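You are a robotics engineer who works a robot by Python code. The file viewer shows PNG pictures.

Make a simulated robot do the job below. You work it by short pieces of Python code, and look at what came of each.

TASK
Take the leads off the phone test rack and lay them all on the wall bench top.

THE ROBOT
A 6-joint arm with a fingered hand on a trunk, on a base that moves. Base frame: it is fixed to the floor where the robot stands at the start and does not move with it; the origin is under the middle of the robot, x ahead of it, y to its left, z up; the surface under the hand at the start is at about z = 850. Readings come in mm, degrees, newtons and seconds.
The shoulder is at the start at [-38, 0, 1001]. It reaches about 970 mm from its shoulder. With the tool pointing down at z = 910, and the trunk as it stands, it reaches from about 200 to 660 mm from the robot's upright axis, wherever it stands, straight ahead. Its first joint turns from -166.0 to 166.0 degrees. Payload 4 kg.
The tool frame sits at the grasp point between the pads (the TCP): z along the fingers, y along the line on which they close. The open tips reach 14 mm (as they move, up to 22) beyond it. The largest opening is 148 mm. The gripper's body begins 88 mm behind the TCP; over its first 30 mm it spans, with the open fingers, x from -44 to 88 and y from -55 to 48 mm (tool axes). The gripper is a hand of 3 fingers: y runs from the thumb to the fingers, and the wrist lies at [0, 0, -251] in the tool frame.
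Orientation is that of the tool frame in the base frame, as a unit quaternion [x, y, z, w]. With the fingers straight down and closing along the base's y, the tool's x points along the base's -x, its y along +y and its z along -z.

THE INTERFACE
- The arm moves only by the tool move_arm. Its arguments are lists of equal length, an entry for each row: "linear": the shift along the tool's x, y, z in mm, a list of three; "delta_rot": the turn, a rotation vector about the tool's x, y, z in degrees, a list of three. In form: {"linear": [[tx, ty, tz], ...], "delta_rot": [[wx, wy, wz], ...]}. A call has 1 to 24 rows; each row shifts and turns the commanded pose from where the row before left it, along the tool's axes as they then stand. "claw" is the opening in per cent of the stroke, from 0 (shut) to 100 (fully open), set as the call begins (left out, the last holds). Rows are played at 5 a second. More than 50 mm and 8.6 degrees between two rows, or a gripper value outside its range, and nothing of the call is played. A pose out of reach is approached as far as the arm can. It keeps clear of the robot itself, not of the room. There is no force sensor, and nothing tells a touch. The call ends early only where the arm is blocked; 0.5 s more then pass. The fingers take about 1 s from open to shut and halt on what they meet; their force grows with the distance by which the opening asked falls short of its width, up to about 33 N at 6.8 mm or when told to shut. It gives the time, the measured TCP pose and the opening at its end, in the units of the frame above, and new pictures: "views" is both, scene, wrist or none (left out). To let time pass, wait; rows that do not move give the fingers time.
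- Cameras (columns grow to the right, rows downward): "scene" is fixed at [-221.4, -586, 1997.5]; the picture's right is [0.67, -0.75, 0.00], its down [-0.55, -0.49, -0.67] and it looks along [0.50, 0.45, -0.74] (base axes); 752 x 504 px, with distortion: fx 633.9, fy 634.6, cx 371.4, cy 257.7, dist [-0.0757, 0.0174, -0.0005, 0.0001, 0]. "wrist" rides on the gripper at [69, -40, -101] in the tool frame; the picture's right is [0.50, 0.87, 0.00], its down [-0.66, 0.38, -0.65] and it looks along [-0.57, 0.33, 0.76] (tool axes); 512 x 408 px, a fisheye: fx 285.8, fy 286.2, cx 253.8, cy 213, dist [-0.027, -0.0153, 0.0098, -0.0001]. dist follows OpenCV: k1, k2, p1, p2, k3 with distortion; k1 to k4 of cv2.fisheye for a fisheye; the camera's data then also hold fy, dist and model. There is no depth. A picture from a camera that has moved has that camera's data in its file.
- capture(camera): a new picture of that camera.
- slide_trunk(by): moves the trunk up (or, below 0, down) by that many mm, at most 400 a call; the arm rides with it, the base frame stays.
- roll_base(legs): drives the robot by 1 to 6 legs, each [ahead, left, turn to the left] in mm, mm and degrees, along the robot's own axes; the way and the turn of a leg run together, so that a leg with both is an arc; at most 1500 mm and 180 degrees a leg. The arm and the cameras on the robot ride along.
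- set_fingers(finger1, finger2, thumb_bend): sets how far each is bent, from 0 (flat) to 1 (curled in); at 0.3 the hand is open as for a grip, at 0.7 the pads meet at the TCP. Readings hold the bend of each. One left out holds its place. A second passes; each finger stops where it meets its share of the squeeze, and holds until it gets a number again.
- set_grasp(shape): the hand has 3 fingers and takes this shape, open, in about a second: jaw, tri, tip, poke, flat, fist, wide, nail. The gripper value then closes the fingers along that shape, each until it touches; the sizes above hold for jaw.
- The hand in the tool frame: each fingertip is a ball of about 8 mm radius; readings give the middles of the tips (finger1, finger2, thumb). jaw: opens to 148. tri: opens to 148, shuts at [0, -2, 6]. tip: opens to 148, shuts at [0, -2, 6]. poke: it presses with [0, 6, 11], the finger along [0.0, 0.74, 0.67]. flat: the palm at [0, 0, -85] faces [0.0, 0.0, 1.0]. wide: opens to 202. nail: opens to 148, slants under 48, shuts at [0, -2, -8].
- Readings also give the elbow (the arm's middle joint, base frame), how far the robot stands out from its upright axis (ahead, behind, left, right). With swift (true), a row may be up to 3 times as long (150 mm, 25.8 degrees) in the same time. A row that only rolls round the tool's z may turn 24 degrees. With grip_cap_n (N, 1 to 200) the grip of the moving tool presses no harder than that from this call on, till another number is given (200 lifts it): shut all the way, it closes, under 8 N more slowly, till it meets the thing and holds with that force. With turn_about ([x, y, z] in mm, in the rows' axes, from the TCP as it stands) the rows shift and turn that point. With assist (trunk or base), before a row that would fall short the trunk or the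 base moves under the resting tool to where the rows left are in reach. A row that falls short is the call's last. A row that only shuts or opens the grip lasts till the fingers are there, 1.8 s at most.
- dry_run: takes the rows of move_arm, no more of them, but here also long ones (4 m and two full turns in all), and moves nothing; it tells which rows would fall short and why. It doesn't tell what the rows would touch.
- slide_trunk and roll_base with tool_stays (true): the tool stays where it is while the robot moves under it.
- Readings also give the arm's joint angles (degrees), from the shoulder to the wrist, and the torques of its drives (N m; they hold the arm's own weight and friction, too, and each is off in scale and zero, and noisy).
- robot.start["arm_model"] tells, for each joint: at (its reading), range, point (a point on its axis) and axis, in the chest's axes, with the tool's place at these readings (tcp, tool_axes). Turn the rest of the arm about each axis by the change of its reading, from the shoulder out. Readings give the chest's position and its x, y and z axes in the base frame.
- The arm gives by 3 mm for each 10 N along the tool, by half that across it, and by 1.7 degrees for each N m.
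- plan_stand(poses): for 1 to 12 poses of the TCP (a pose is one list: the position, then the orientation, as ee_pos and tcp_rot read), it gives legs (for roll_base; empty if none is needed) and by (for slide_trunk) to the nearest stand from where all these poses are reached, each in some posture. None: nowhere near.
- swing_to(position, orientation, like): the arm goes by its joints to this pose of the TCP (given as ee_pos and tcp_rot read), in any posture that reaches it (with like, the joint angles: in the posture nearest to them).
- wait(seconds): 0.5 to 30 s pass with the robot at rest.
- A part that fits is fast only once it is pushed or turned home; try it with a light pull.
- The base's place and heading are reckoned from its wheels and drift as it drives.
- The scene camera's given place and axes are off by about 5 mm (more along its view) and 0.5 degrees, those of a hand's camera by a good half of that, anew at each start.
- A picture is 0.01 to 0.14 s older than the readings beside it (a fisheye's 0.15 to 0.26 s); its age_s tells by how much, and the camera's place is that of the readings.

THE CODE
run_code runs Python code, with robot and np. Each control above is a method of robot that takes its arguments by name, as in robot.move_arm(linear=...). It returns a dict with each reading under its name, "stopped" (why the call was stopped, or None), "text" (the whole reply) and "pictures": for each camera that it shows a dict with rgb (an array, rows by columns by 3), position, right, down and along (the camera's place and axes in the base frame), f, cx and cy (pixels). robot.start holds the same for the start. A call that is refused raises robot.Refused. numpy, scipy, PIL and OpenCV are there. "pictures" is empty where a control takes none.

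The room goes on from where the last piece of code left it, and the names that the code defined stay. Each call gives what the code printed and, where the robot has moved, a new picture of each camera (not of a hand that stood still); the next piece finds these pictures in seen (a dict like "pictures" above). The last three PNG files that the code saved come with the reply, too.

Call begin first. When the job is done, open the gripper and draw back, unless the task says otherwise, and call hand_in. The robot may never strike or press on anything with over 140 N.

Request:
begin()

```text
The code runs in /workdir/runs/start0.
time: 0.0
ee_pos: [420.5, -48.2, 1085.3]
tcp_rot: [0.0, 1.0, 0.001, 0.0]
finger_gap: 147.8
shape: jaw
bend: [0.3, 0.3, 0.3]
fingertips: [[71.4, 41.1, 6.0], [-71.1, 40.5, 6.2], [0.6, -81.9, 6.1]]
joint angles: [7.1, 0.4, 0.0, 88.7, 1.4, 79.7, -97.2]
joint torques: [-0.13, -14.61, 0.43, -7.0, 0.03, -0.05, 0.0]
elbow: [73.4, -8.4, 1360.4]
trunk travel left (down, up): [-150.0, 167.0]
robot x, y, heading: [-2.6, 1.6, 0.2]
stands out: [502.0, 316.0, 334.0, 260.0]
chest position: [-66.8, -0.1, 1005.7]
chest axes: [[0.9806, 0.0, -0.196], [0.0, 1.0, 0.0], [0.196, 0.0, 0.9806]]
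at 0 s; pictures: scene, wrist
```

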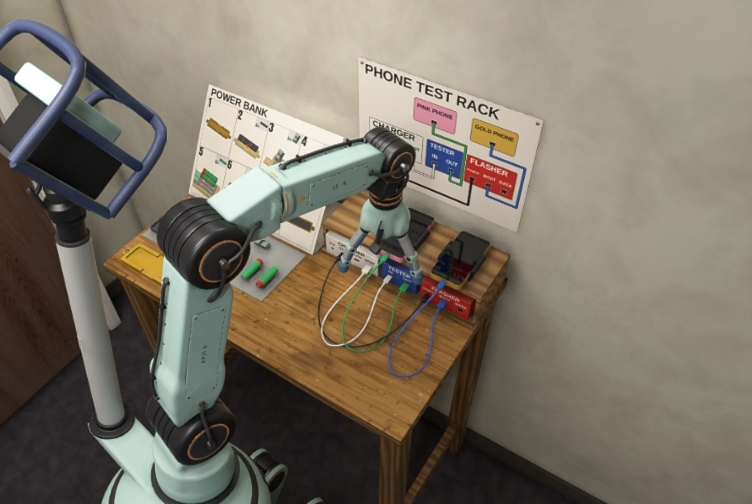

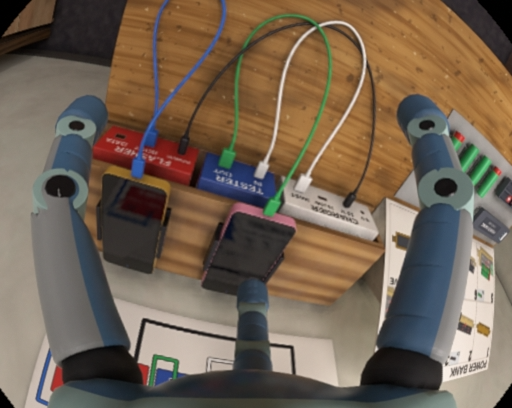

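```python
import cv2, numpy as np
from PIL import Image
print(robot.start.keys())
for k,v in robot.start.items():
    if k not in('pictures','text'): print(k,v)
P=robot.start['pictures']
for c in P:
    print(c,{k:v for k,v in P[c].items() if k!='rgb'})
def crop(pic,box,s,name):
    x0,y0,x1,y1=box
    im=pic['rgb'][y0:y1,x0:x1]
    im=cv2.resize(im,None,fx=s,fy=s,interpolation=cv2.INTER_CUBIC)
    Image.fromarray(im).save(name)
crop(P['scene'],(290,180,530,400),5,'a.png')
crop(P['wrist'],(80,0,400,300),4,'b.png')
```

```text
dict_keys(['stopped', 'text', 'time', 'ee_pos', 'tcp_rot', 'finger_gap', 'shape', 'bend', 'fingertips', 'joint angles', 'joint torques', 'elbow', 'trunk travel left (down, up)', 'robot x, y, heading', 'stands out', 'chest position', 'chest axes', 'pictures', 'arm_model'])
stopped None
time 0.0
ee_pos [420.5, -48.2, 1085.3]
tcp_rot [0.0, 1.0, 0.001, 0.0]
finger_gap 147.8
shape jaw
bend [0.3, 0.3, 0.3]
fingertips [[71.4, 41.1, 6.0], [-71.1, 40.5, 6.2], [0.6, -81.9, 6.1]]
joint angles [7.1, 0.4, 0.0, 88.7, 1.4, 79.7, -97.2]
joint torques [-0.13, -14.61, 0.43, -7.0, 0.03, -0.05, 0.0]
elbow [73.4, -8.4, 1360.4]
trunk travel left (down, up) [-150.0, 167.0]
robot x, y, heading [-2.6, 1.6, 0.2]
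stands out [502.0, 316.0, 334.0, 260.0]
chest position [-66.8, -0.1, 1005.7]
chest axes [[0.9806, 0.0, -0.196], [0.0, 1.0, 0.0], [0.196, 0.0, 0.9806]]
arm_model {'at': [7.06, 0.44, 0.0, 88.66, 1.41, 79.67, -97.19], 'range': [[-164.0, 164.0], [-84.0, 118.0], [0.0, 0.0], [2.0, 147.0], [-164.0, 164.0], [-115.0, 115.0], [-172.0, 172.0]], 'point': [[30.0, 0.0, -167.5], [30.0, 0.0, 0.0], [30.9, -0.1, 112.3], [70.6, -5.0, 374.1], [179.7, -18.5, 413.9], [412.9, -47.4, 417.6], [426.6, -47.4, 348.9]], 'axis': [[0.0, 0.0, -1.0], [0.1229, 0.9924, 0.0], [0.0, 0.0, 0.0], [0.1229, 0.9924, 0.0], [0.9923, -0.1229, 0.0158], [0.1225, 0.9922, 0.0245], [0.1963, 0.0, -0.9806]], 'slides': [False, False, False, False, False, False, False], 'tcp': [462.1, -47.4, 171.8], 'tool_axes': [[-0.9806, -0.0002, -0.1963], [-0.0002, 1.0, 0.0], [0.1963, 0.0, -0.9806]]}
scene {'position': array([-221.4, -586. , 1997.5]), 'right': array([ 0.6655, -0.7464,  0.    ]), 'down': array([-0.5532, -0.4932, -0.6713]), 'along': array([ 0.5011,  0.4468, -0.7412]), 'f': 633.9, 'cx': 371.4, 'cy': 257.7, 'fy': 634.6, 'dist': array([-0.0757,  0.0174, -0.0005,  0.0001,  0.    ]), 'model': 'radial', 'age_s': 0.098}
wrist {'position': array([ 352.6,  -86.9, 1185.7]), 'right': array([-5.003e-01,  8.659e-01, -8.000e-04]), 'down': array([0.6541, 0.3784, 0.655 ]), 'along': array([ 0.5674,  0.3271, -0.7556]), 'f': 285.8, 'cx': 253.8, 'cy': 213.0, 'fy': 286.2, 'dist': array([-0.027 , -0.0153,  0.0098, -0.0001]), 'model': 'fisheye', 'age_s': 0.192}
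at 0 s; pictures: a.png, b.png
```

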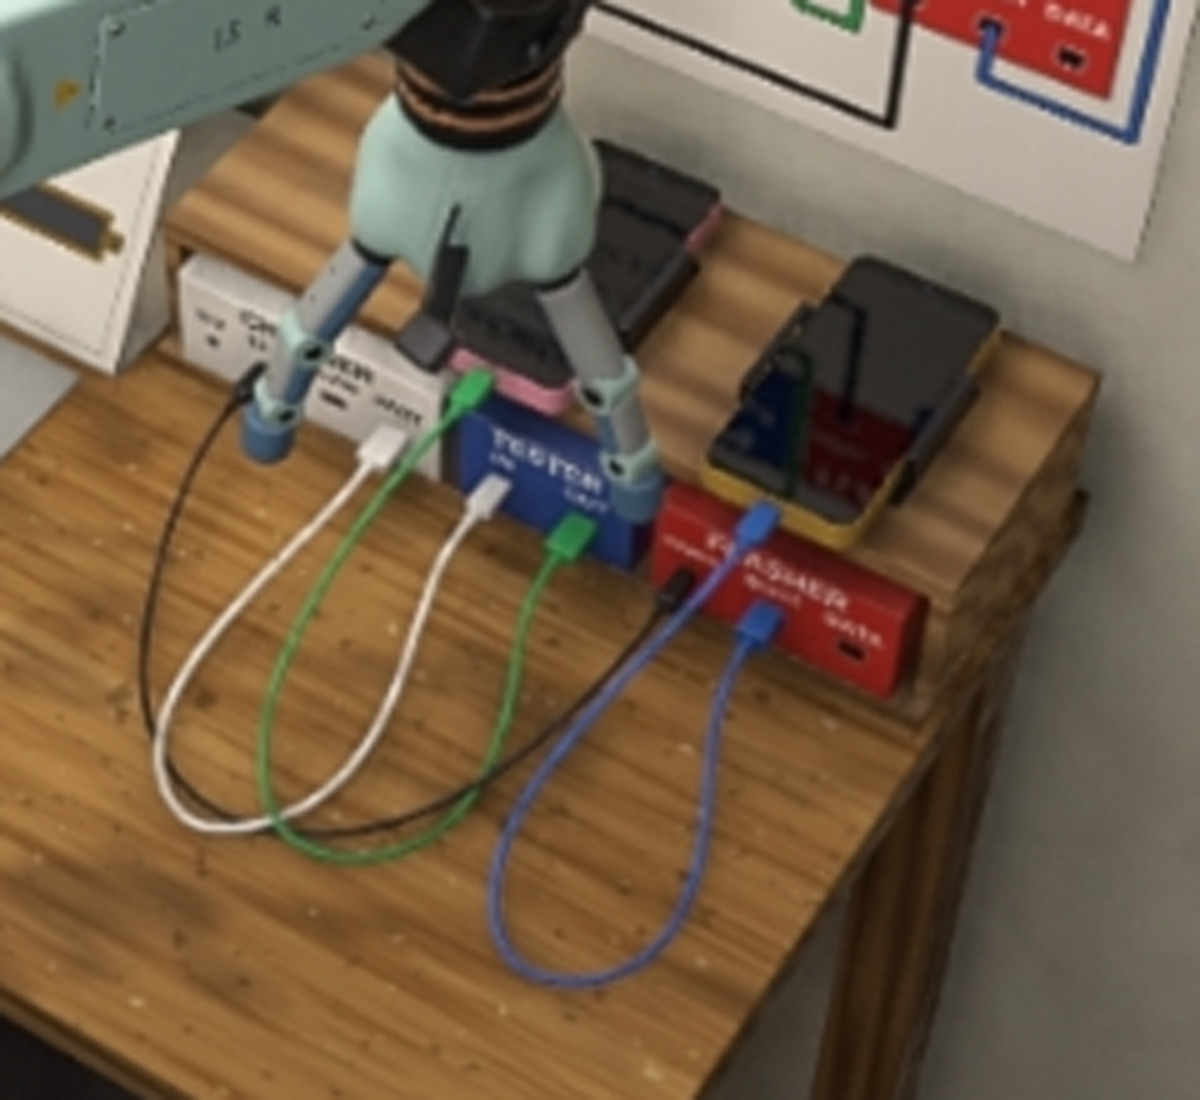

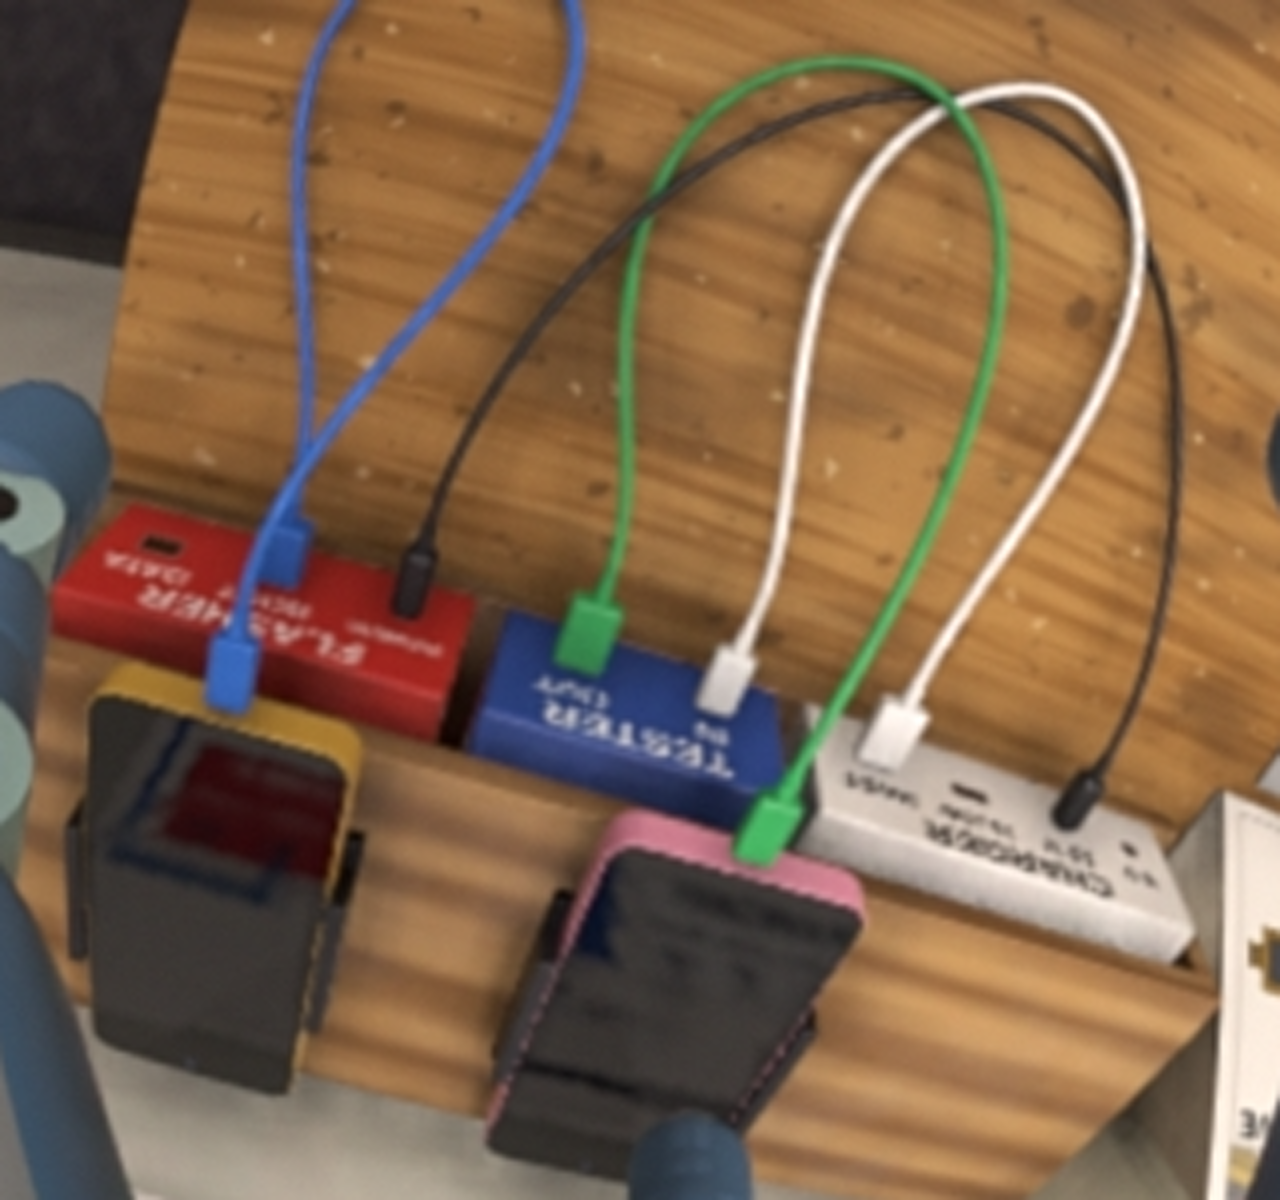

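```python
from scipy.spatial.transform import Rotation as Rot
def K_(p): return np.array([[p['f'],0,p['cx']],[0,p.get('fy',p['f']),p['cy']],[0,0,1.]])
def Rc(p):
    R=np.array([p['right'],p['down'],p['along']],float)
    u,_,vt=np.linalg.svd(R); return u@vt
def ray(p,uv):
    uv=np.array(uv,float).reshape(-1,1,2)
    if p['model']=='fisheye': n=cv2.fisheye.undistortPoints(uv,K_(p),np.array(p['dist'],float))
    else: n=cv2.undistortPoints(uv,K_(p),np.array(p['dist'],float))
    n=n.reshape(-1,2); d=np.c_[n,np.ones(len(n))]@Rc(p); d/=np.linalg.norm(d,axis=1)[:,None]
    return d[0] if len(d)==1 else d
def proj(p,X):
    X=np.array(X,float).reshape(-1,3); c=(X-p['position'])@Rc(p).T
    if p['model']=='fisheye':
        r=np.hypot(c[:,0],c[:,1]); th=np.arctan2(r,c[:,2]); k=p['dist']
        td=th*(1+k[0]*th**2+k[1]*th**4+k[2]*th**6+k[3]*th**8)
        uv=np.c_[p['f']*td*c[:,0]/np.maximum(r,1e-9)+p['cx'],p['fy']*td*c[:,1]/np.maximum(r,1e-9)+p['cy']]
    else:
        uv=cv2.projectPoints(c.reshape(-1,1,3),np.zeros(3),np.zeros(3),K_(p),np.array(p['dist'],float))[0].reshape(-1,2)
    return uv[0] if len(uv)==1 else uv
def tri(obs):
    A=np.zeros((3,3));b=np.zeros(3)
    for p,uv in obs:
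        d=ray(p,uv);M=np.eye(3)-np.outer(d,d);A+=M;b+=M@p['position']
    X=np.linalg.solve(A,b)
    return X,[round(float(np.linalg.norm(proj(p,X)-uv)),1) for p,uv in obs]
def onz(p,uv,z):
    d=ray(p,uv);return p['position']+d*(z-p['position'][2])/d[2]
np.set_printoptions(precision=1,suppress=True)
S0,W0=P['scene'],P['wrist']
def sc(x,y): return np.array([290+(x+.5)/5-.5,180+(y+.5)/5-.5])
def wr(x,y): return np.array([80+(x+.5)/4-.5,(y+.5)/4-.5])
pts={'blue_ph':((758,523),(232,672)),'blue_box':((760,624),(284,550)),'black_fl':((677,590),(415,580)),'green_box':((571,537),(588,633)),
'white_t':((488,497),(727,680)),'green_ph':((470,390),(768,828)),'white_ch':((382,446),(893,732)),'black_ch':((250,380),(1080,797)),
'data':((851,649),(161,544)),'slow':((333,401),(969,793)),'5v':((213,341),(1129,849)),'rackTL':((168,215),(1218,995)),'redBR':((890,697),(133,507))}
for k,(a,b) in pts.items(): print(k,*tri([(S0,sc(*a)),(W0,wr(*b))]))
for n,uv in {'tFL':(104,262),'tFR':(401,443),'tBR':(507,279)}.items(): print(n,onz(S0,uv,850))
Image.fromarray(cv2.resize(S0['rgb'],None,fx=2,fy=2,interpolation=cv2.INTER_CUBIC)).save('a.png')
```

```text
blue_ph [ 530.5 -118.1  952.8] [1.2, 2.6]
blue_box [ 533.5 -124.5  884.5] [1.1, 2.1]
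black_fl [526.6 -83.3 880.7] [1.1, 2.1]
green_box [518.7 -27.8 879.9] [1.0, 1.9]
white_t [520.7  23.5 865.2] [0.9, 1.6]
green_ph [516.1  32.1 939.1] [1.3, 2.6]
white_ch [519.1  91.3 849.7] [0.1, 0.2]
black_ch [494.8 155.3 871.3] [0.3, 0.6]
data [ 548.8 -163.2  885. ] [1.1, 2.0]
slow [526.8 131.9 848.1] [0.7, 1.1]
5v [498.9 183.3 877.7] [0.9, 1.5]
rackTL [503.6 213.8 937.1] [0.2, 0.3]
redBR [ 555.7 -183.1  860.6] [1.2, 2.0]
tFL [105.8 587.1 850. ]
tFR [ 230.6 -260.   850. ]
tBR [ 718.  -180.5  850. ]
at 0 s; pictures: a.png
```

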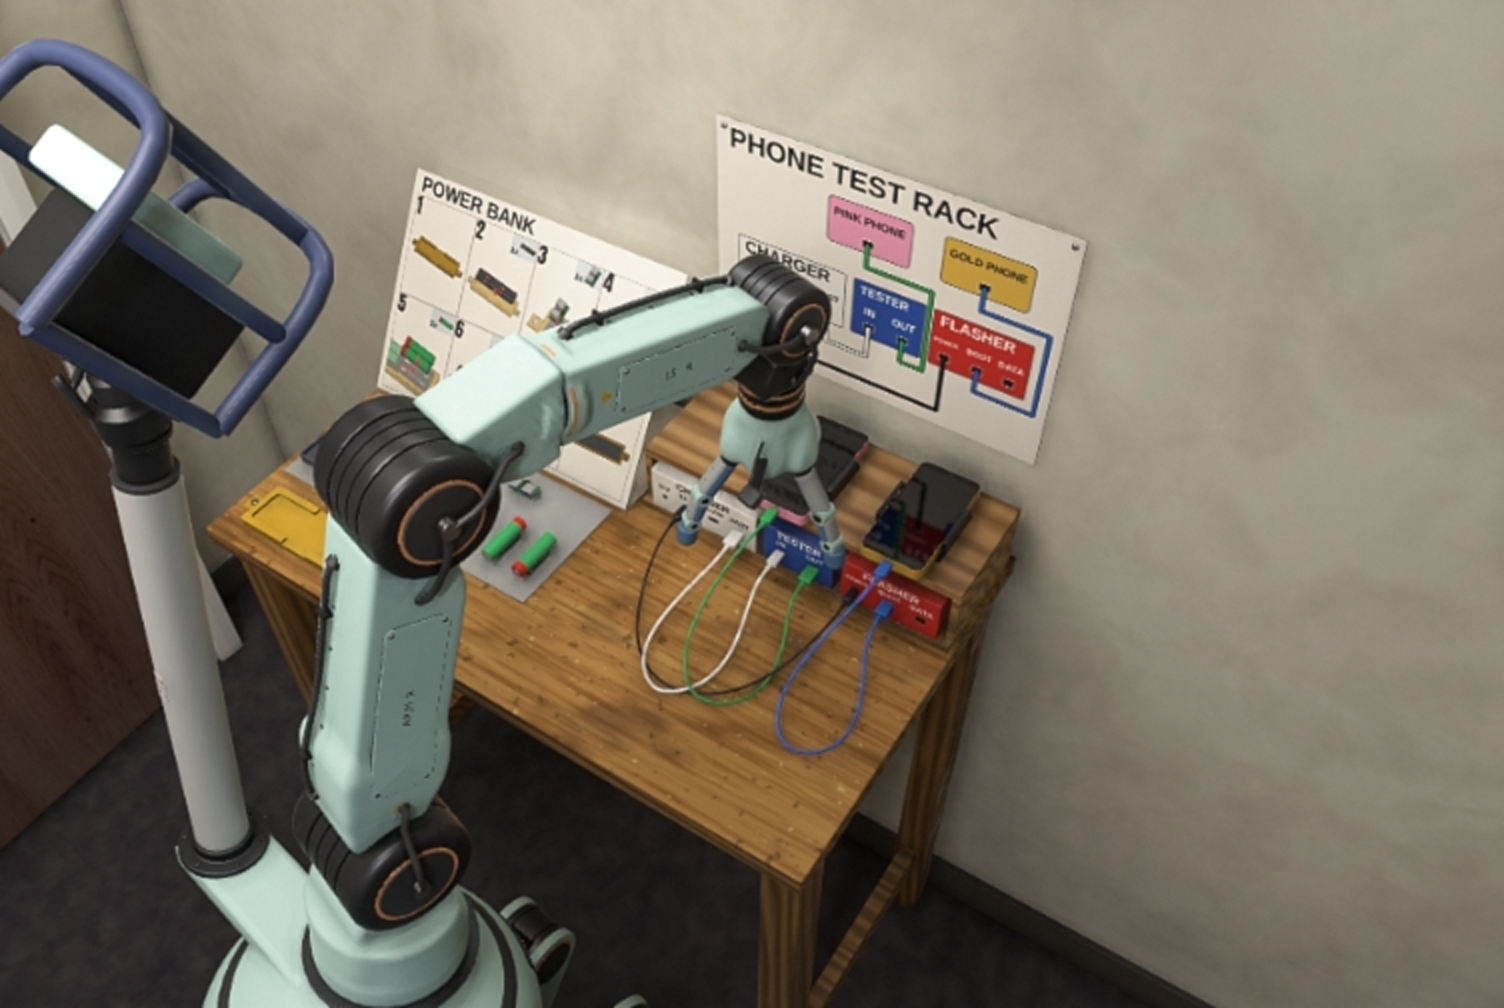

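```python
last=robot.start
LOG=[]
def upd(r):
    global last
    last=r; LOG.append({k:v for k,v in r.items() if k not in('pictures','text')}); return r
def pose(): return np.array(last['ee_pos'],float),Rot.from_quat(last['tcp_rot'])
def rows_to(p0,R0,p1,R1,step=40,astep=7.5):
    p1=np.array(p1,float); rv=(R0.inv()*R1).as_rotvec(degrees=True)
    n=max(1,int(np.ceil(max(np.linalg.norm(p1-p0)/step,np.linalg.norm(rv)/astep))))
    L=[];D=[];R=R0
    for i in range(n):
        L.append(R.inv().apply((p1-p0)/n).tolist());D.append((rv/n).tolist());R=R*Rot.from_rotvec(rv/n,degrees=True)
    return L,D
def st(r=None):
    r=r or last
    print('t',r['time'],'pos',r['ee_pos'],'gap',r['finger_gap'],'tips',r['fingertips'],'stop',r['stopped'],'q',r['joint angles'])
def goto(p,R=None,step=40,astep=7.5,claw=None,views=None,quiet=False,**kw):
    p0,R0=pose(); R=R0 if R is None else R
    L,D=rows_to(p0,R0,p,R,step,astep)
    while L:
        a=dict(linear=L[:24],delta_rot=D[:24],**kw);L=L[24:];D=D[24:]
        if claw is not None:a['claw']=claw
        if views and not L:a['views']=views
        r=upd(robot.move_arm(**a))
        if r['stopped']: print('STOPPED',r['stopped']);break
    p1,R1=pose()
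    if not quiet: print('pos',p1,'err',p1-np.array(p),'aerr %.1f'%np.degrees((R1.inv()*R).magnitude()),'gap',r['finger_gap'],'q',r['joint angles'])
    return r
def grip(c,n=3,**kw):
    return upd(robot.move_arm(linear=[[0,0,0]]*n,delta_rot=[[0,0,0]]*n,claw=c,**kw))
for sh in ['jaw','tip','tri','nail']:
    upd(robot.set_grasp(shape=sh))
    for c in [50,30,20,12,6,0]:
        r=grip(c); print(sh,c,r['finger_gap'],r['fingertips'],r['bend'])
        if c==12: Image.fromarray(robot.capture(camera='wrist')['pictures']['wrist']['rgb']).save(sh+'.png')
print(r['text'])
```

```text
jaw 50 73.5 [[38.4, 21.8, 6.3], [-38.7, 21.6, 6.2], [-0.1, -44.9, 5.8]] [0.51, 0.51, 0.5]
jaw 30 43.8 [[25.9, 15.3, 6.2], [-25.5, 15.1, 6.5], [0.3, -30.1, 5.9]] [0.58, 0.58, 0.58]
jaw 20 28.2 [[19.9, 10.8, 6.3], [-19.6, 11.2, 6.4], [0.4, -23.3, 6.1]] [0.62, 0.62, 0.63]
jaw 12 17.0 [[14.4, 8.3, 6.1], [-13.8, 7.7, 6.8], [0.2, -15.0, 6.4]] [0.66, 0.66, 0.65]
jaw 6 9.8 [[11.4, 6.0, 4.9], [-11.1, 5.7, 5.1], [-0.3, -13.3, 6.8]] [0.68, 0.68, 0.68]
jaw 0 0.1 [[5.2, 3.9, 5.1], [-4.8, 4.4, 5.6], [0.4, -4.7, 4.4]] [0.71, 0.71, 0.7]
tip 50 73.6 [[38.4, 22.0, 5.8], [-37.7, 21.7, 6.2], [0.0, -44.9, 5.3]] [0.5, 0.5, 0.5]
tip 30 45.2 [[26.1, 14.5, 5.3], [-25.4, 15.5, 5.7], [-0.5, -31.2, 6.0]] [0.58, 0.58, 0.57]
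tip 20 27.3 [[18.6, 11.4, 6.6], [-18.7, 10.9, 6.1], [-0.3, -22.8, 6.2]] [0.62, 0.62, 0.63]
tip 12 17.1 [[15.0, 8.3, 6.1], [-14.4, 8.3, 5.7], [-0.1, -15.8, 6.1]] [0.65, 0.65, 0.66]
tip 6 8.2 [[10.1, 5.4, 6.0], [-10.0, 6.5, 6.3], [-0.4, -12.5, 5.7]] [0.68, 0.68, 0.67]
tip 0 0.0 [[5.0, 3.3, 5.5], [-5.3, 2.6, 6.3], [0.3, -4.3, 4.8]] [0.71, 0.71, 0.72]
tri 50 72.5 [[38.1, 21.5, 6.3], [-38.7, 22.1, 6.4], [-0.6, -45.2, 6.6]] [0.5, 0.5, 0.51]
tri 30 43.7 [[26.1, 15.0, 6.1], [-25.7, 15.2, 6.0], [0.0, -30.0, 6.0]] [0.58, 0.58, 0.58]
tri 20 28.7 [[19.8, 10.8, 6.0], [-19.2, 11.1, 6.1], [0.2, -22.2, 5.4]] [0.62, 0.62, 0.62]
tri 12 17.1 [[13.2, 6.9, 4.8], [-12.6, 6.9, 3.9], [-0.4, -15.9, 5.3]] [0.67, 0.68, 0.65]
tri 6 8.0 [[10.0, 6.2, 6.1], [-10.4, 6.2, 6.1], [0.1, -11.7, 5.6]] [0.68, 0.68, 0.68]
tri 0 0.2 [[4.7, 3.2, 5.1], [-5.6, 3.5, 4.9], [0.2, -4.8, 4.9]] [0.71, 0.71, 0.7]
nail 50 72.9 [[37.6, 22.5, 6.2], [-37.8, 21.5, 5.3], [0.2, -44.2, 6.5]] [0.51, 0.5, 0.5]
nail 30 46.4 [[25.8, 14.7, -7.4], [-26.8, 14.8, -8.3], [0.0, -31.0, -7.5]] [0.62, 0.62, 0.51]
nail 20 28.8 [[20.6, 11.1, -7.7], [-19.1, 10.5, -7.8], [-0.4, -22.5, -7.4]] [0.67, 0.67, 0.55]
nail 12 16.2 [[14.3, 8.2, -7.8], [-13.7, 8.1, -7.0], [-0.2, -16.8, -8.9]] [0.71, 0.71, 0.59]
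nail 6 8.2 [[10.3, 5.8, -6.8], [-11.1, 6.2, -7.9], [0.1, -13.0, -8.1]] [0.73, 0.73, 0.61]
nail 0 0.0 [[5.4, 3.5, -8.5], [-5.8, 3.2, -8.4], [-0.6, -5.3, -8.8]] [0.75, 0.75, 0.84]
time: 39.8
ee_pos: [420.5, -48.2, 1085.3]
tcp_rot: [0.0, 1.0, 0.001, 0.0]
finger_gap: 0.0
shape: nail
bend: [0.75, 0.75, 0.84]
fingertips: [[5.4, 3.5, -8.5], [-5.8, 3.2, -8.4], [-0.6, -5.3, -8.8]]
joint angles: [7.1, 0.4, 0.0, 88.7, 1.4, 79.7, -97.2]
joint torques: [-0.09, -14.08, 0.3, -6.68, -0.05, -0.06, -0.04]
elbow: [73.4, -8.4, 1360.4]
joints allow a turn about the tool's z of: [270.0, -70.0]
trunk travel left (down, up): [-150.0, 167.0]
robot x, y, heading: [-2.6, 1.6, 0.2]
stands out: [477.0, 316.0, 334.0, 260.0]
chest position: [-66.8, -0.1, 1005.7]
chest axes: [[0.9806, 0.0, -0.196], [0.0, 1.0, 0.0], [0.196, 0.0, 0.9806]]
at 40 s; pictures: scene, wrist, tip.png, tri.png, nail.png
```

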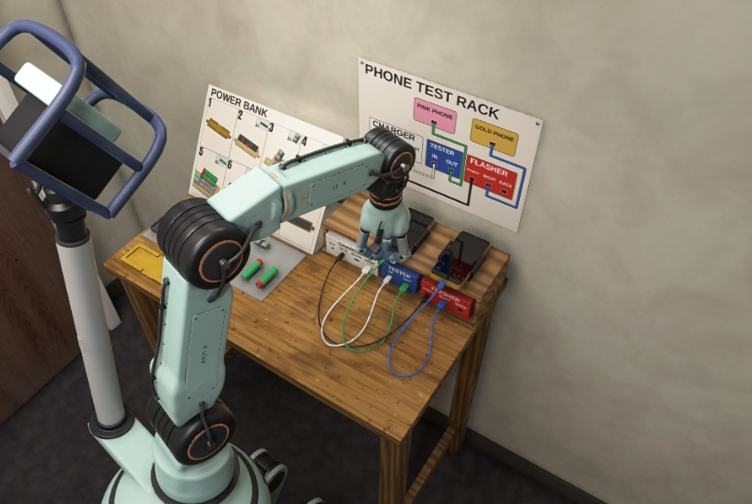

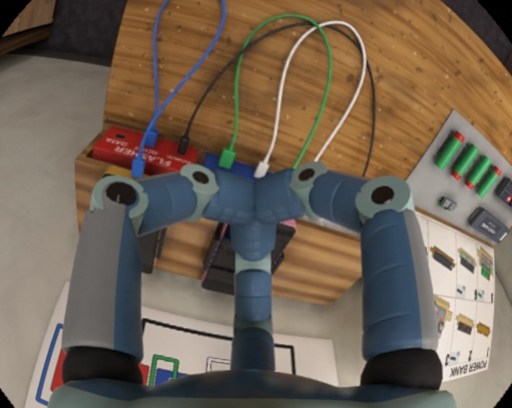

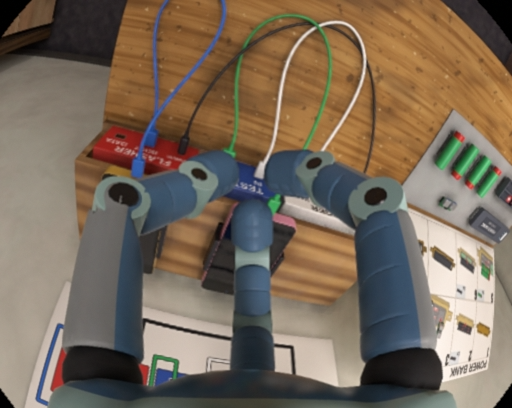

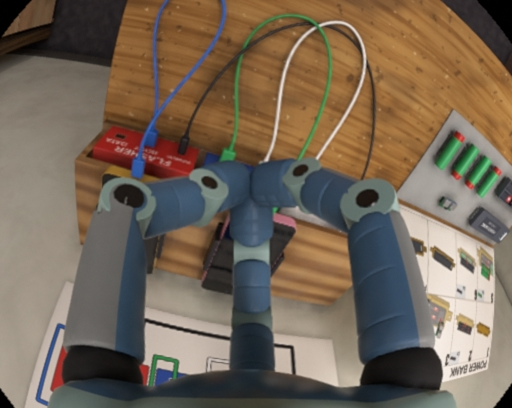

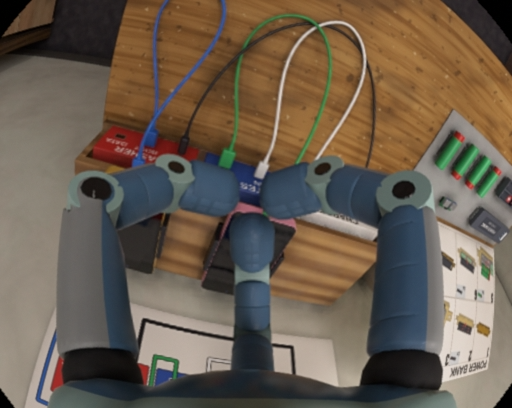

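```python
upd(robot.set_grasp(shape='jaw'))
Rdown=Rot.from_quat([0,1,0,0])
def Rz(a): return Rot.from_euler('z',a,degrees=True)
V={'0':W0}
def snap(name=None,cam='wrist',w=0.5):
    if w: upd(robot.wait(seconds=w))
    p=robot.capture(camera=cam)['pictures'][cam]
    p['tcp']=pose()
    if name: V[name]=p
    return p
def big(p,name,s=2.5): Image.fromarray(cv2.resize(p['rgb'],None,fx=s,fy=s,interpolation=cv2.INTER_CUBIC)).save(name)
R1=Rz(-21.5)*Rdown
for nm,pp in [('1',[450,-150,1020]),('2',[430,-20,1020]),('3',[400,100,1020])]:
    goto(pp,R1,claw=100); p=snap(nm); big(p,'v'+nm+'.png'); print(p['position'],p['along'])
```

```text
pos [ 450.3 -147.2 1018.4] err [ 0.3  2.8 -1.6] aerr 0.4 gap 147.9 q [19.0, 10.1, 0.0, 86.6, 3.5, 72.5, -88.3]
[ 373.  -159.4 1121.1] [ 0.6  0.1 -0.8]
pos [ 429.6  -21.5 1021. ] err [-0.4 -1.5  1. ] aerr 0.2 gap 147.9 q [3.2, 3.2, 0.0, 95.4, 0.7, 70.0, -71.8]
[ 351.6  -34.4 1123.2] [ 0.6  0.1 -0.8]
pos [ 399.8  100.  1020.6] err [-0.2  0.   0.6] aerr 0.3 gap 147.9 q [-15.1, 0.6, 0.0, 99.6, -3.5, 68.9, -52.4]
[ 322.2   89.3 1121. ] [ 0.6  0.1 -0.8]
at 46 s; pictures: scene, wrist, v1.png, v2.png, v3.png
```

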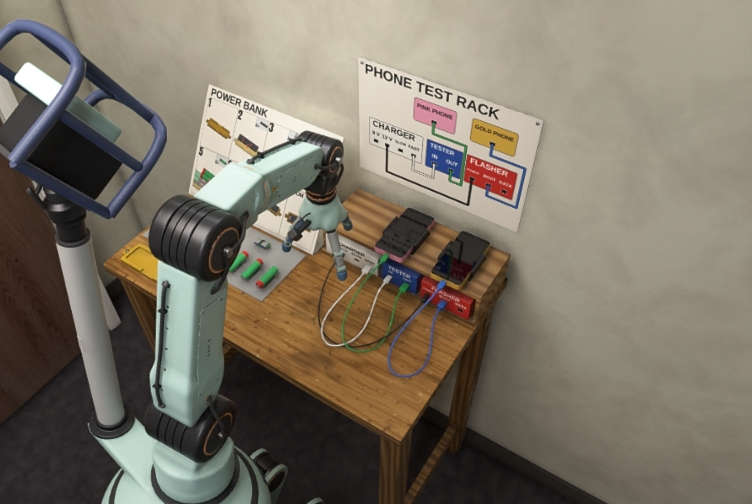

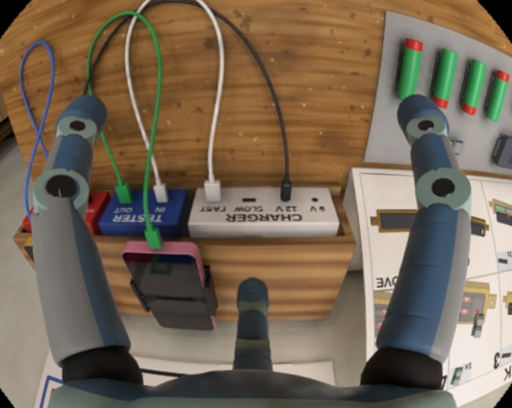

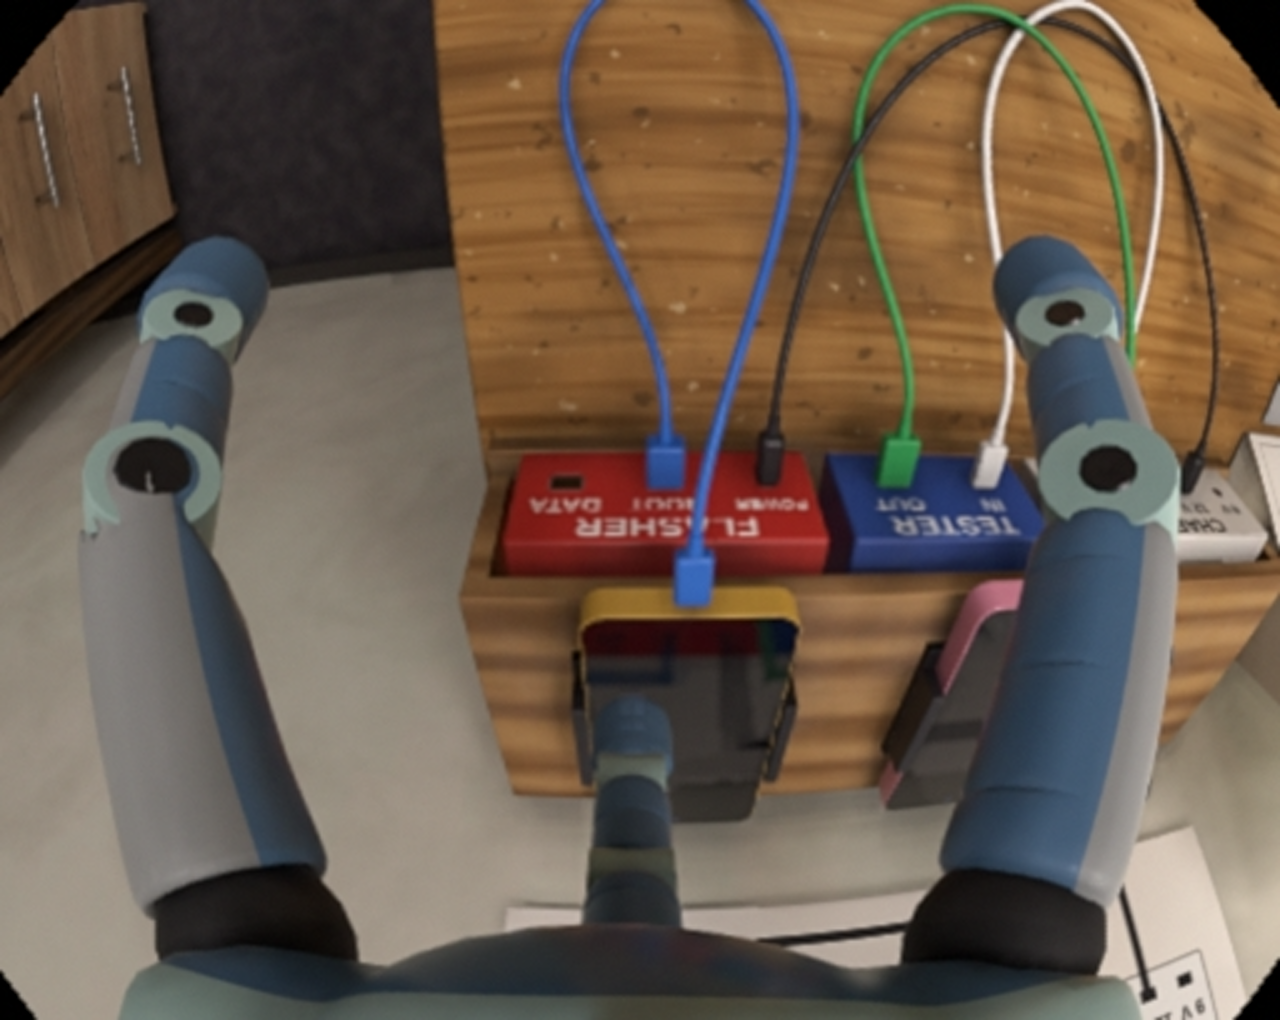

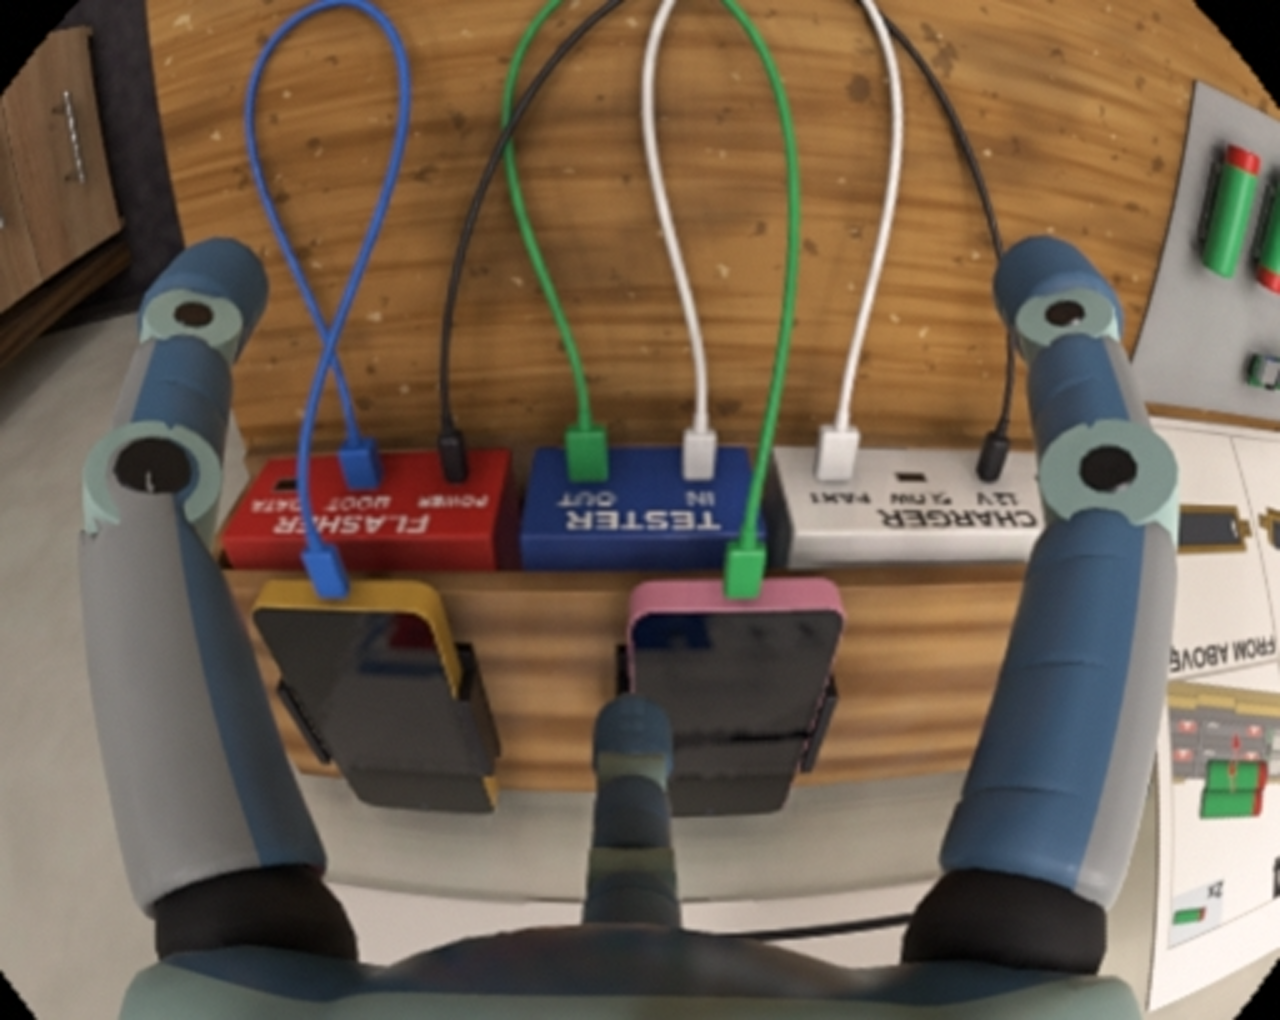

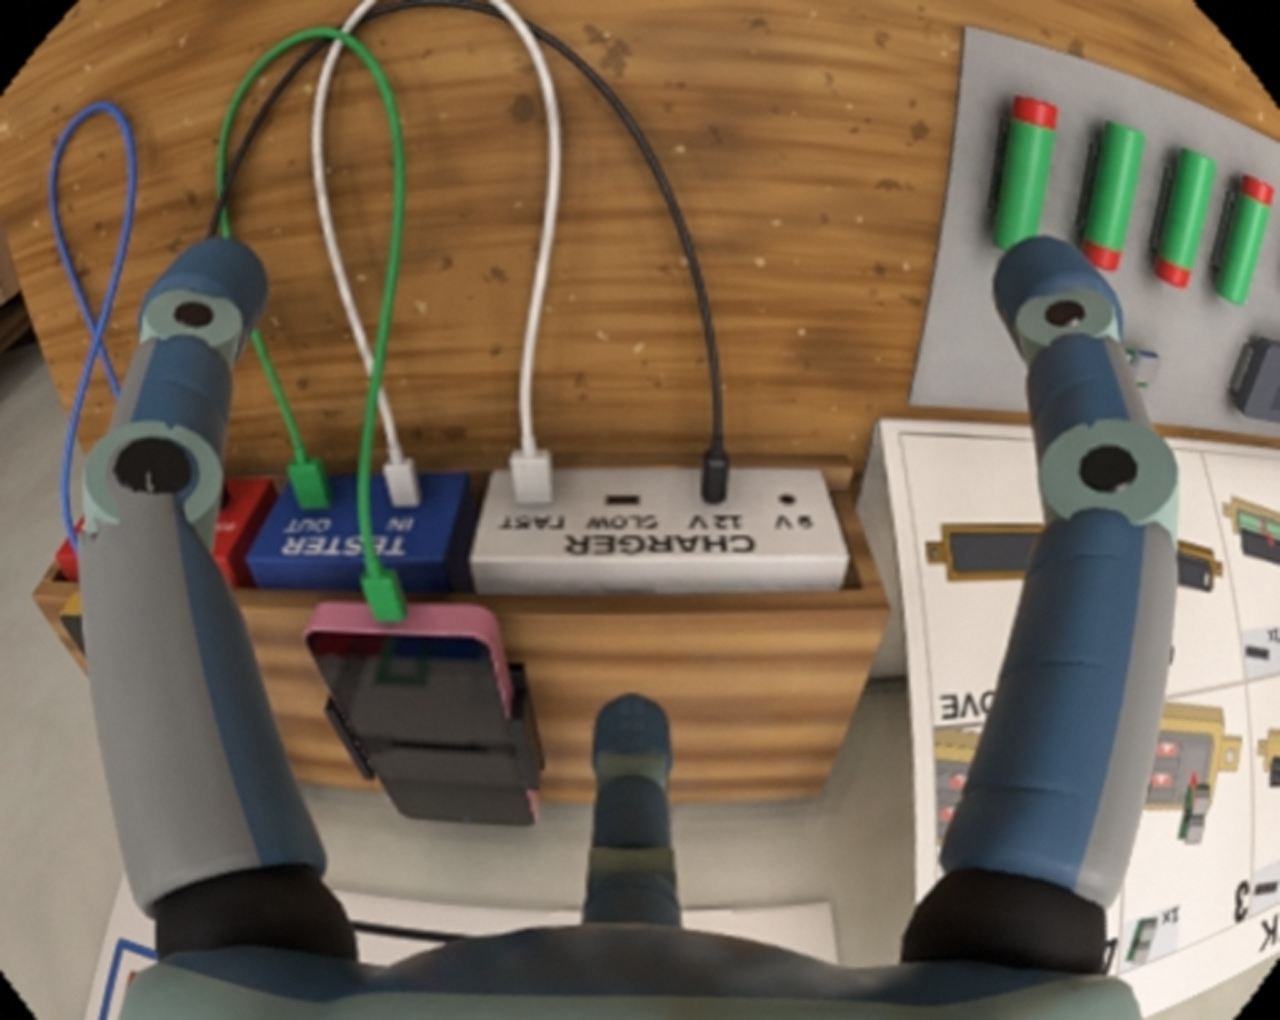

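```python
def b(x,y,s=2.5): return np.array([(x+.5)/s-.5,(y+.5)/s-.5])
obs={
'blue_ph':{'1':(694,578),'2':(326,572),'0':wr(232,672)},
'blue_box':{'1':(665,462),'2':(361,463),'0':wr(284,550)},
'black_fl':{'1':(769,457),'2':(452,455),'0':wr(415,580)},
'green_box':{'1':(898,461),'2':(587,454),'3':(309,483),'0':wr(588,633)},
'white_t':{'1':(990,465),'2':(699,454),'3':(401,481),'0':wr(727,680)},
'green_ph':{'2':(744,570),'3':(383,595),'0':wr(768,828)},
'white_ch':{'2':(837,453),'3':(531,477),'0':wr(893,732)},
'black_ch':{'1':(1192,472),'2':(993,456),'3':(714,476),'0':wr(1080,797)},
'data':{'1':(566,482),'2':(288,484),'0':wr(161,544)},
'slow':{'2':(910,477),'3':(622,499),'0':wr(969,793)},
'9v':{'1':(1217,491),'3':(787,499),'0':wr(1129,849)},
'rackTL':{'3':(889,608),'0':wr(1218,995)},
'rackTR':{'1':(460,597),'3':(33,597)},
'redTR':{'1':(501,545),'2':(222,545),'0':wr(53,595)},
'redTL':{'1':(829,537),'2':(495,537),'0':wr(442,697)},
'redBR':{'1':(522,454),'0':wr(133,507),'2':(265,458)},
'spot':{'2':(858,88),'3':(521,107),'0':wr(1080,311)},
'speck':{'1':(678,307),'2':(375,326),'0':wr(205,462)},
}
X={}
for k,o in obs.items():
    X[k],e=tri([(V[v],uv if v=='0' else b(*uv)) for v,uv in o.items()]); print(k,X[k],e)
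d=X['9v']-X['data'];print(np.degrees(np.arctan2(-d[0],d[1])))
d=X['rackTL']-X['rackTR'];print(np.degrees(np.arctan2(-d[0],d[1])))
```

```text
blue_ph [ 530.4 -117.4  955.2] [0.7, 1.0, 1.2]
blue_box [ 533.  -124.4  887.4] [0.3, 1.1, 1.1]
black_fl [523.7 -83.7 887.8] [0.4, 1.1, 1.2]
green_box [516.  -28.8 887.1] [0.8, 0.8, 0.4, 1.3]
white_t [509.3  15.7 887.4] [0.8, 0.9, 0.5, 1.3]
green_ph [509.5  26.  952.4] [1.0, 0.5, 0.9]
white_ch [500.1  72.  886. ] [1.1, 0.3, 0.8]
black_ch [487.  145.1 887.8] [0.6, 0.8, 0.4, 1.2]
data [ 549.4 -162.8  886.6] [0.4, 0.9, 1.0]
slow [508.  110.9 883.6] [1.1, 0.3, 0.9]
9v [495.4 179.1 886.1] [0.8, 0.4, 1.1]
rackTL [507.  219.7 933. ] [0.5, 0.3]
rackTR [ 569.7 -196.9  938.9] [0.6, 0.4]
redTR [ 557.8 -184.   921. ] [1.0, 0.5, 1.0]
redTL [535.9 -61.5 920. ] [1.4, 0.9, 1.9]
redBR [ 551.9 -182.8  867.3] [0.4, 2.0, 1.8]
spot [357.2  51.3 848.6] [1.5, 0.1, 1.2]
speck [ 473.2 -131.   908.1] [16.9, 27.8, 33.1]
8.968575990469457
8.551905336613244
at 46 s; pictures: none, as the robot has not moved
```

```python
ANG=9.0
nv=np.array([np.cos(np.radians(ANG)),np.sin(np.radians(ANG)),0]);uv_=np.array([-nv[1],nv[0],0]);zv=np.array([0,0,1.])
M=np.array([nv,uv_,zv])
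def toR(p): return M@np.array(p,float)
def frR(p): return M.T@np.array(p,float)
for k in X: print(k,toR(X[k]))
for n,uv in {'tFL':(104,262),'tFR':(401,443),'tBR':(507,279),'matFR':(262,300),'matBR':(305,256)}.items(): print(n,toR(onz(S0,uv,850)))
goto([400,-100,1060],R1)
for v in [0,0.15,0.3,0.45,0.6,0.7,0.8,0.9,1.0]:
    r=upd(robot.set_fingers(finger2=v)); print(v,r['fingertips'],r['bend'])
    if v in(0,1.0): big(snap(w=0),'f%d.png'%v,2)
r=upd(robot.set_fingers(finger2=0.3))
r=upd(robot.set_fingers(finger1=0.64,thumb_bend=0.64));print(r['fingertips'],r['bend'],r['finger_gap'])
pf=snap('fing');big(pf,'f2.png')
```

```text
blue_ph [ 505.5 -199.   955.2]
blue_box [ 507.  -206.3  887.4]
black_fl [ 504.2 -164.6  887.8]
green_box [ 505.2 -109.2  887.1]
white_t [505.5 -64.2 887.4]
green_ph [507.2 -54.1 952.4]
white_ch [505.3  -7.1 886. ]
black_ch [503.7  67.1 887.8]
data [ 517.2 -246.7  886.6]
slow [519.1  30.1 883.6]
9v [517.4  99.4 886.1]
rackTL [535.2 137.7 933. ]
rackTR [ 531.9 -283.6  938.9]
redTR [ 522.1 -269.   921. ]
redTL [ 519.7 -144.5  920. ]
redBR [ 516.5 -266.9  867.3]
spot [360.9  -5.3 848.6]
speck [ 446.9 -203.4  908.1]
tFL [196.4 563.3 850. ]
tFR [ 187.1 -292.9  850. ]
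tBR [ 680.9 -290.6  850. ]
matFR [316.8 159.1 850. ]
matBR [480.9 157.6 850. ]
pos [ 401.3  -99.6 1057.1] err [ 1.3  0.4 -2.9] aerr 0.1 gap 147.9 q [15.3, -0.3, 0.0, 94.4, 3.2, 75.0, -84.3]
0 [[71.0, 40.7, 6.1], [-97.2, 56.0, -13.6], [-0.6, -82.4, 6.3]] [0.3, 0.02, 0.13]
0.15 [[71.0, 40.7, 6.1], [-86.1, 50.0, -4.2], [-0.6, -82.4, 6.3]] [0.3, 0.14, 0.18]
0.3 [[71.0, 40.7, 6.1], [-70.6, 41.5, 6.5], [-0.6, -82.4, 6.3]] [0.3, 0.29, 0.3]
0.45 [[71.0, 40.7, 6.1], [-50.1, 29.4, 7.2], [-0.6, -82.4, 6.3]] [0.3, 0.43, 0.31]
0.6 [[71.0, 40.7, 6.1], [-23.2, 13.8, 6.4], [-0.6, -82.4, 6.3]] [0.3, 0.59, 0.31]
0.7 [[71.0, 40.7, 6.1], [-6.9, 4.0, 5.9], [-0.6, -82.4, 6.3]] [0.3, 0.7, 0.32]
0.8 [[71.0, 40.7, 6.1], [6.5, -4.1, -7.5], [-0.6, -82.4, 6.3]] [0.3, 0.8, 0.32]
0.9 [[71.0, 40.7, 6.1], [15.4, -8.8, -26.1], [-0.6, -82.4, 6.3]] [0.3, 0.9, 0.32]
1.0 [[71.0, 40.7, 6.1], [18.0, -9.9, -44.4], [-0.6, -82.4, 6.3]] [0.3, 1.0, 0.31]
[[17.3, 9.6, 6.5], [-67.1, 39.1, 7.6], [0.1, -19.7, 5.3]] [0.64, 0.32, 0.64] 18.7
at 60 s; pictures: scene, wrist, f0.png, f1.png, f2.png
```

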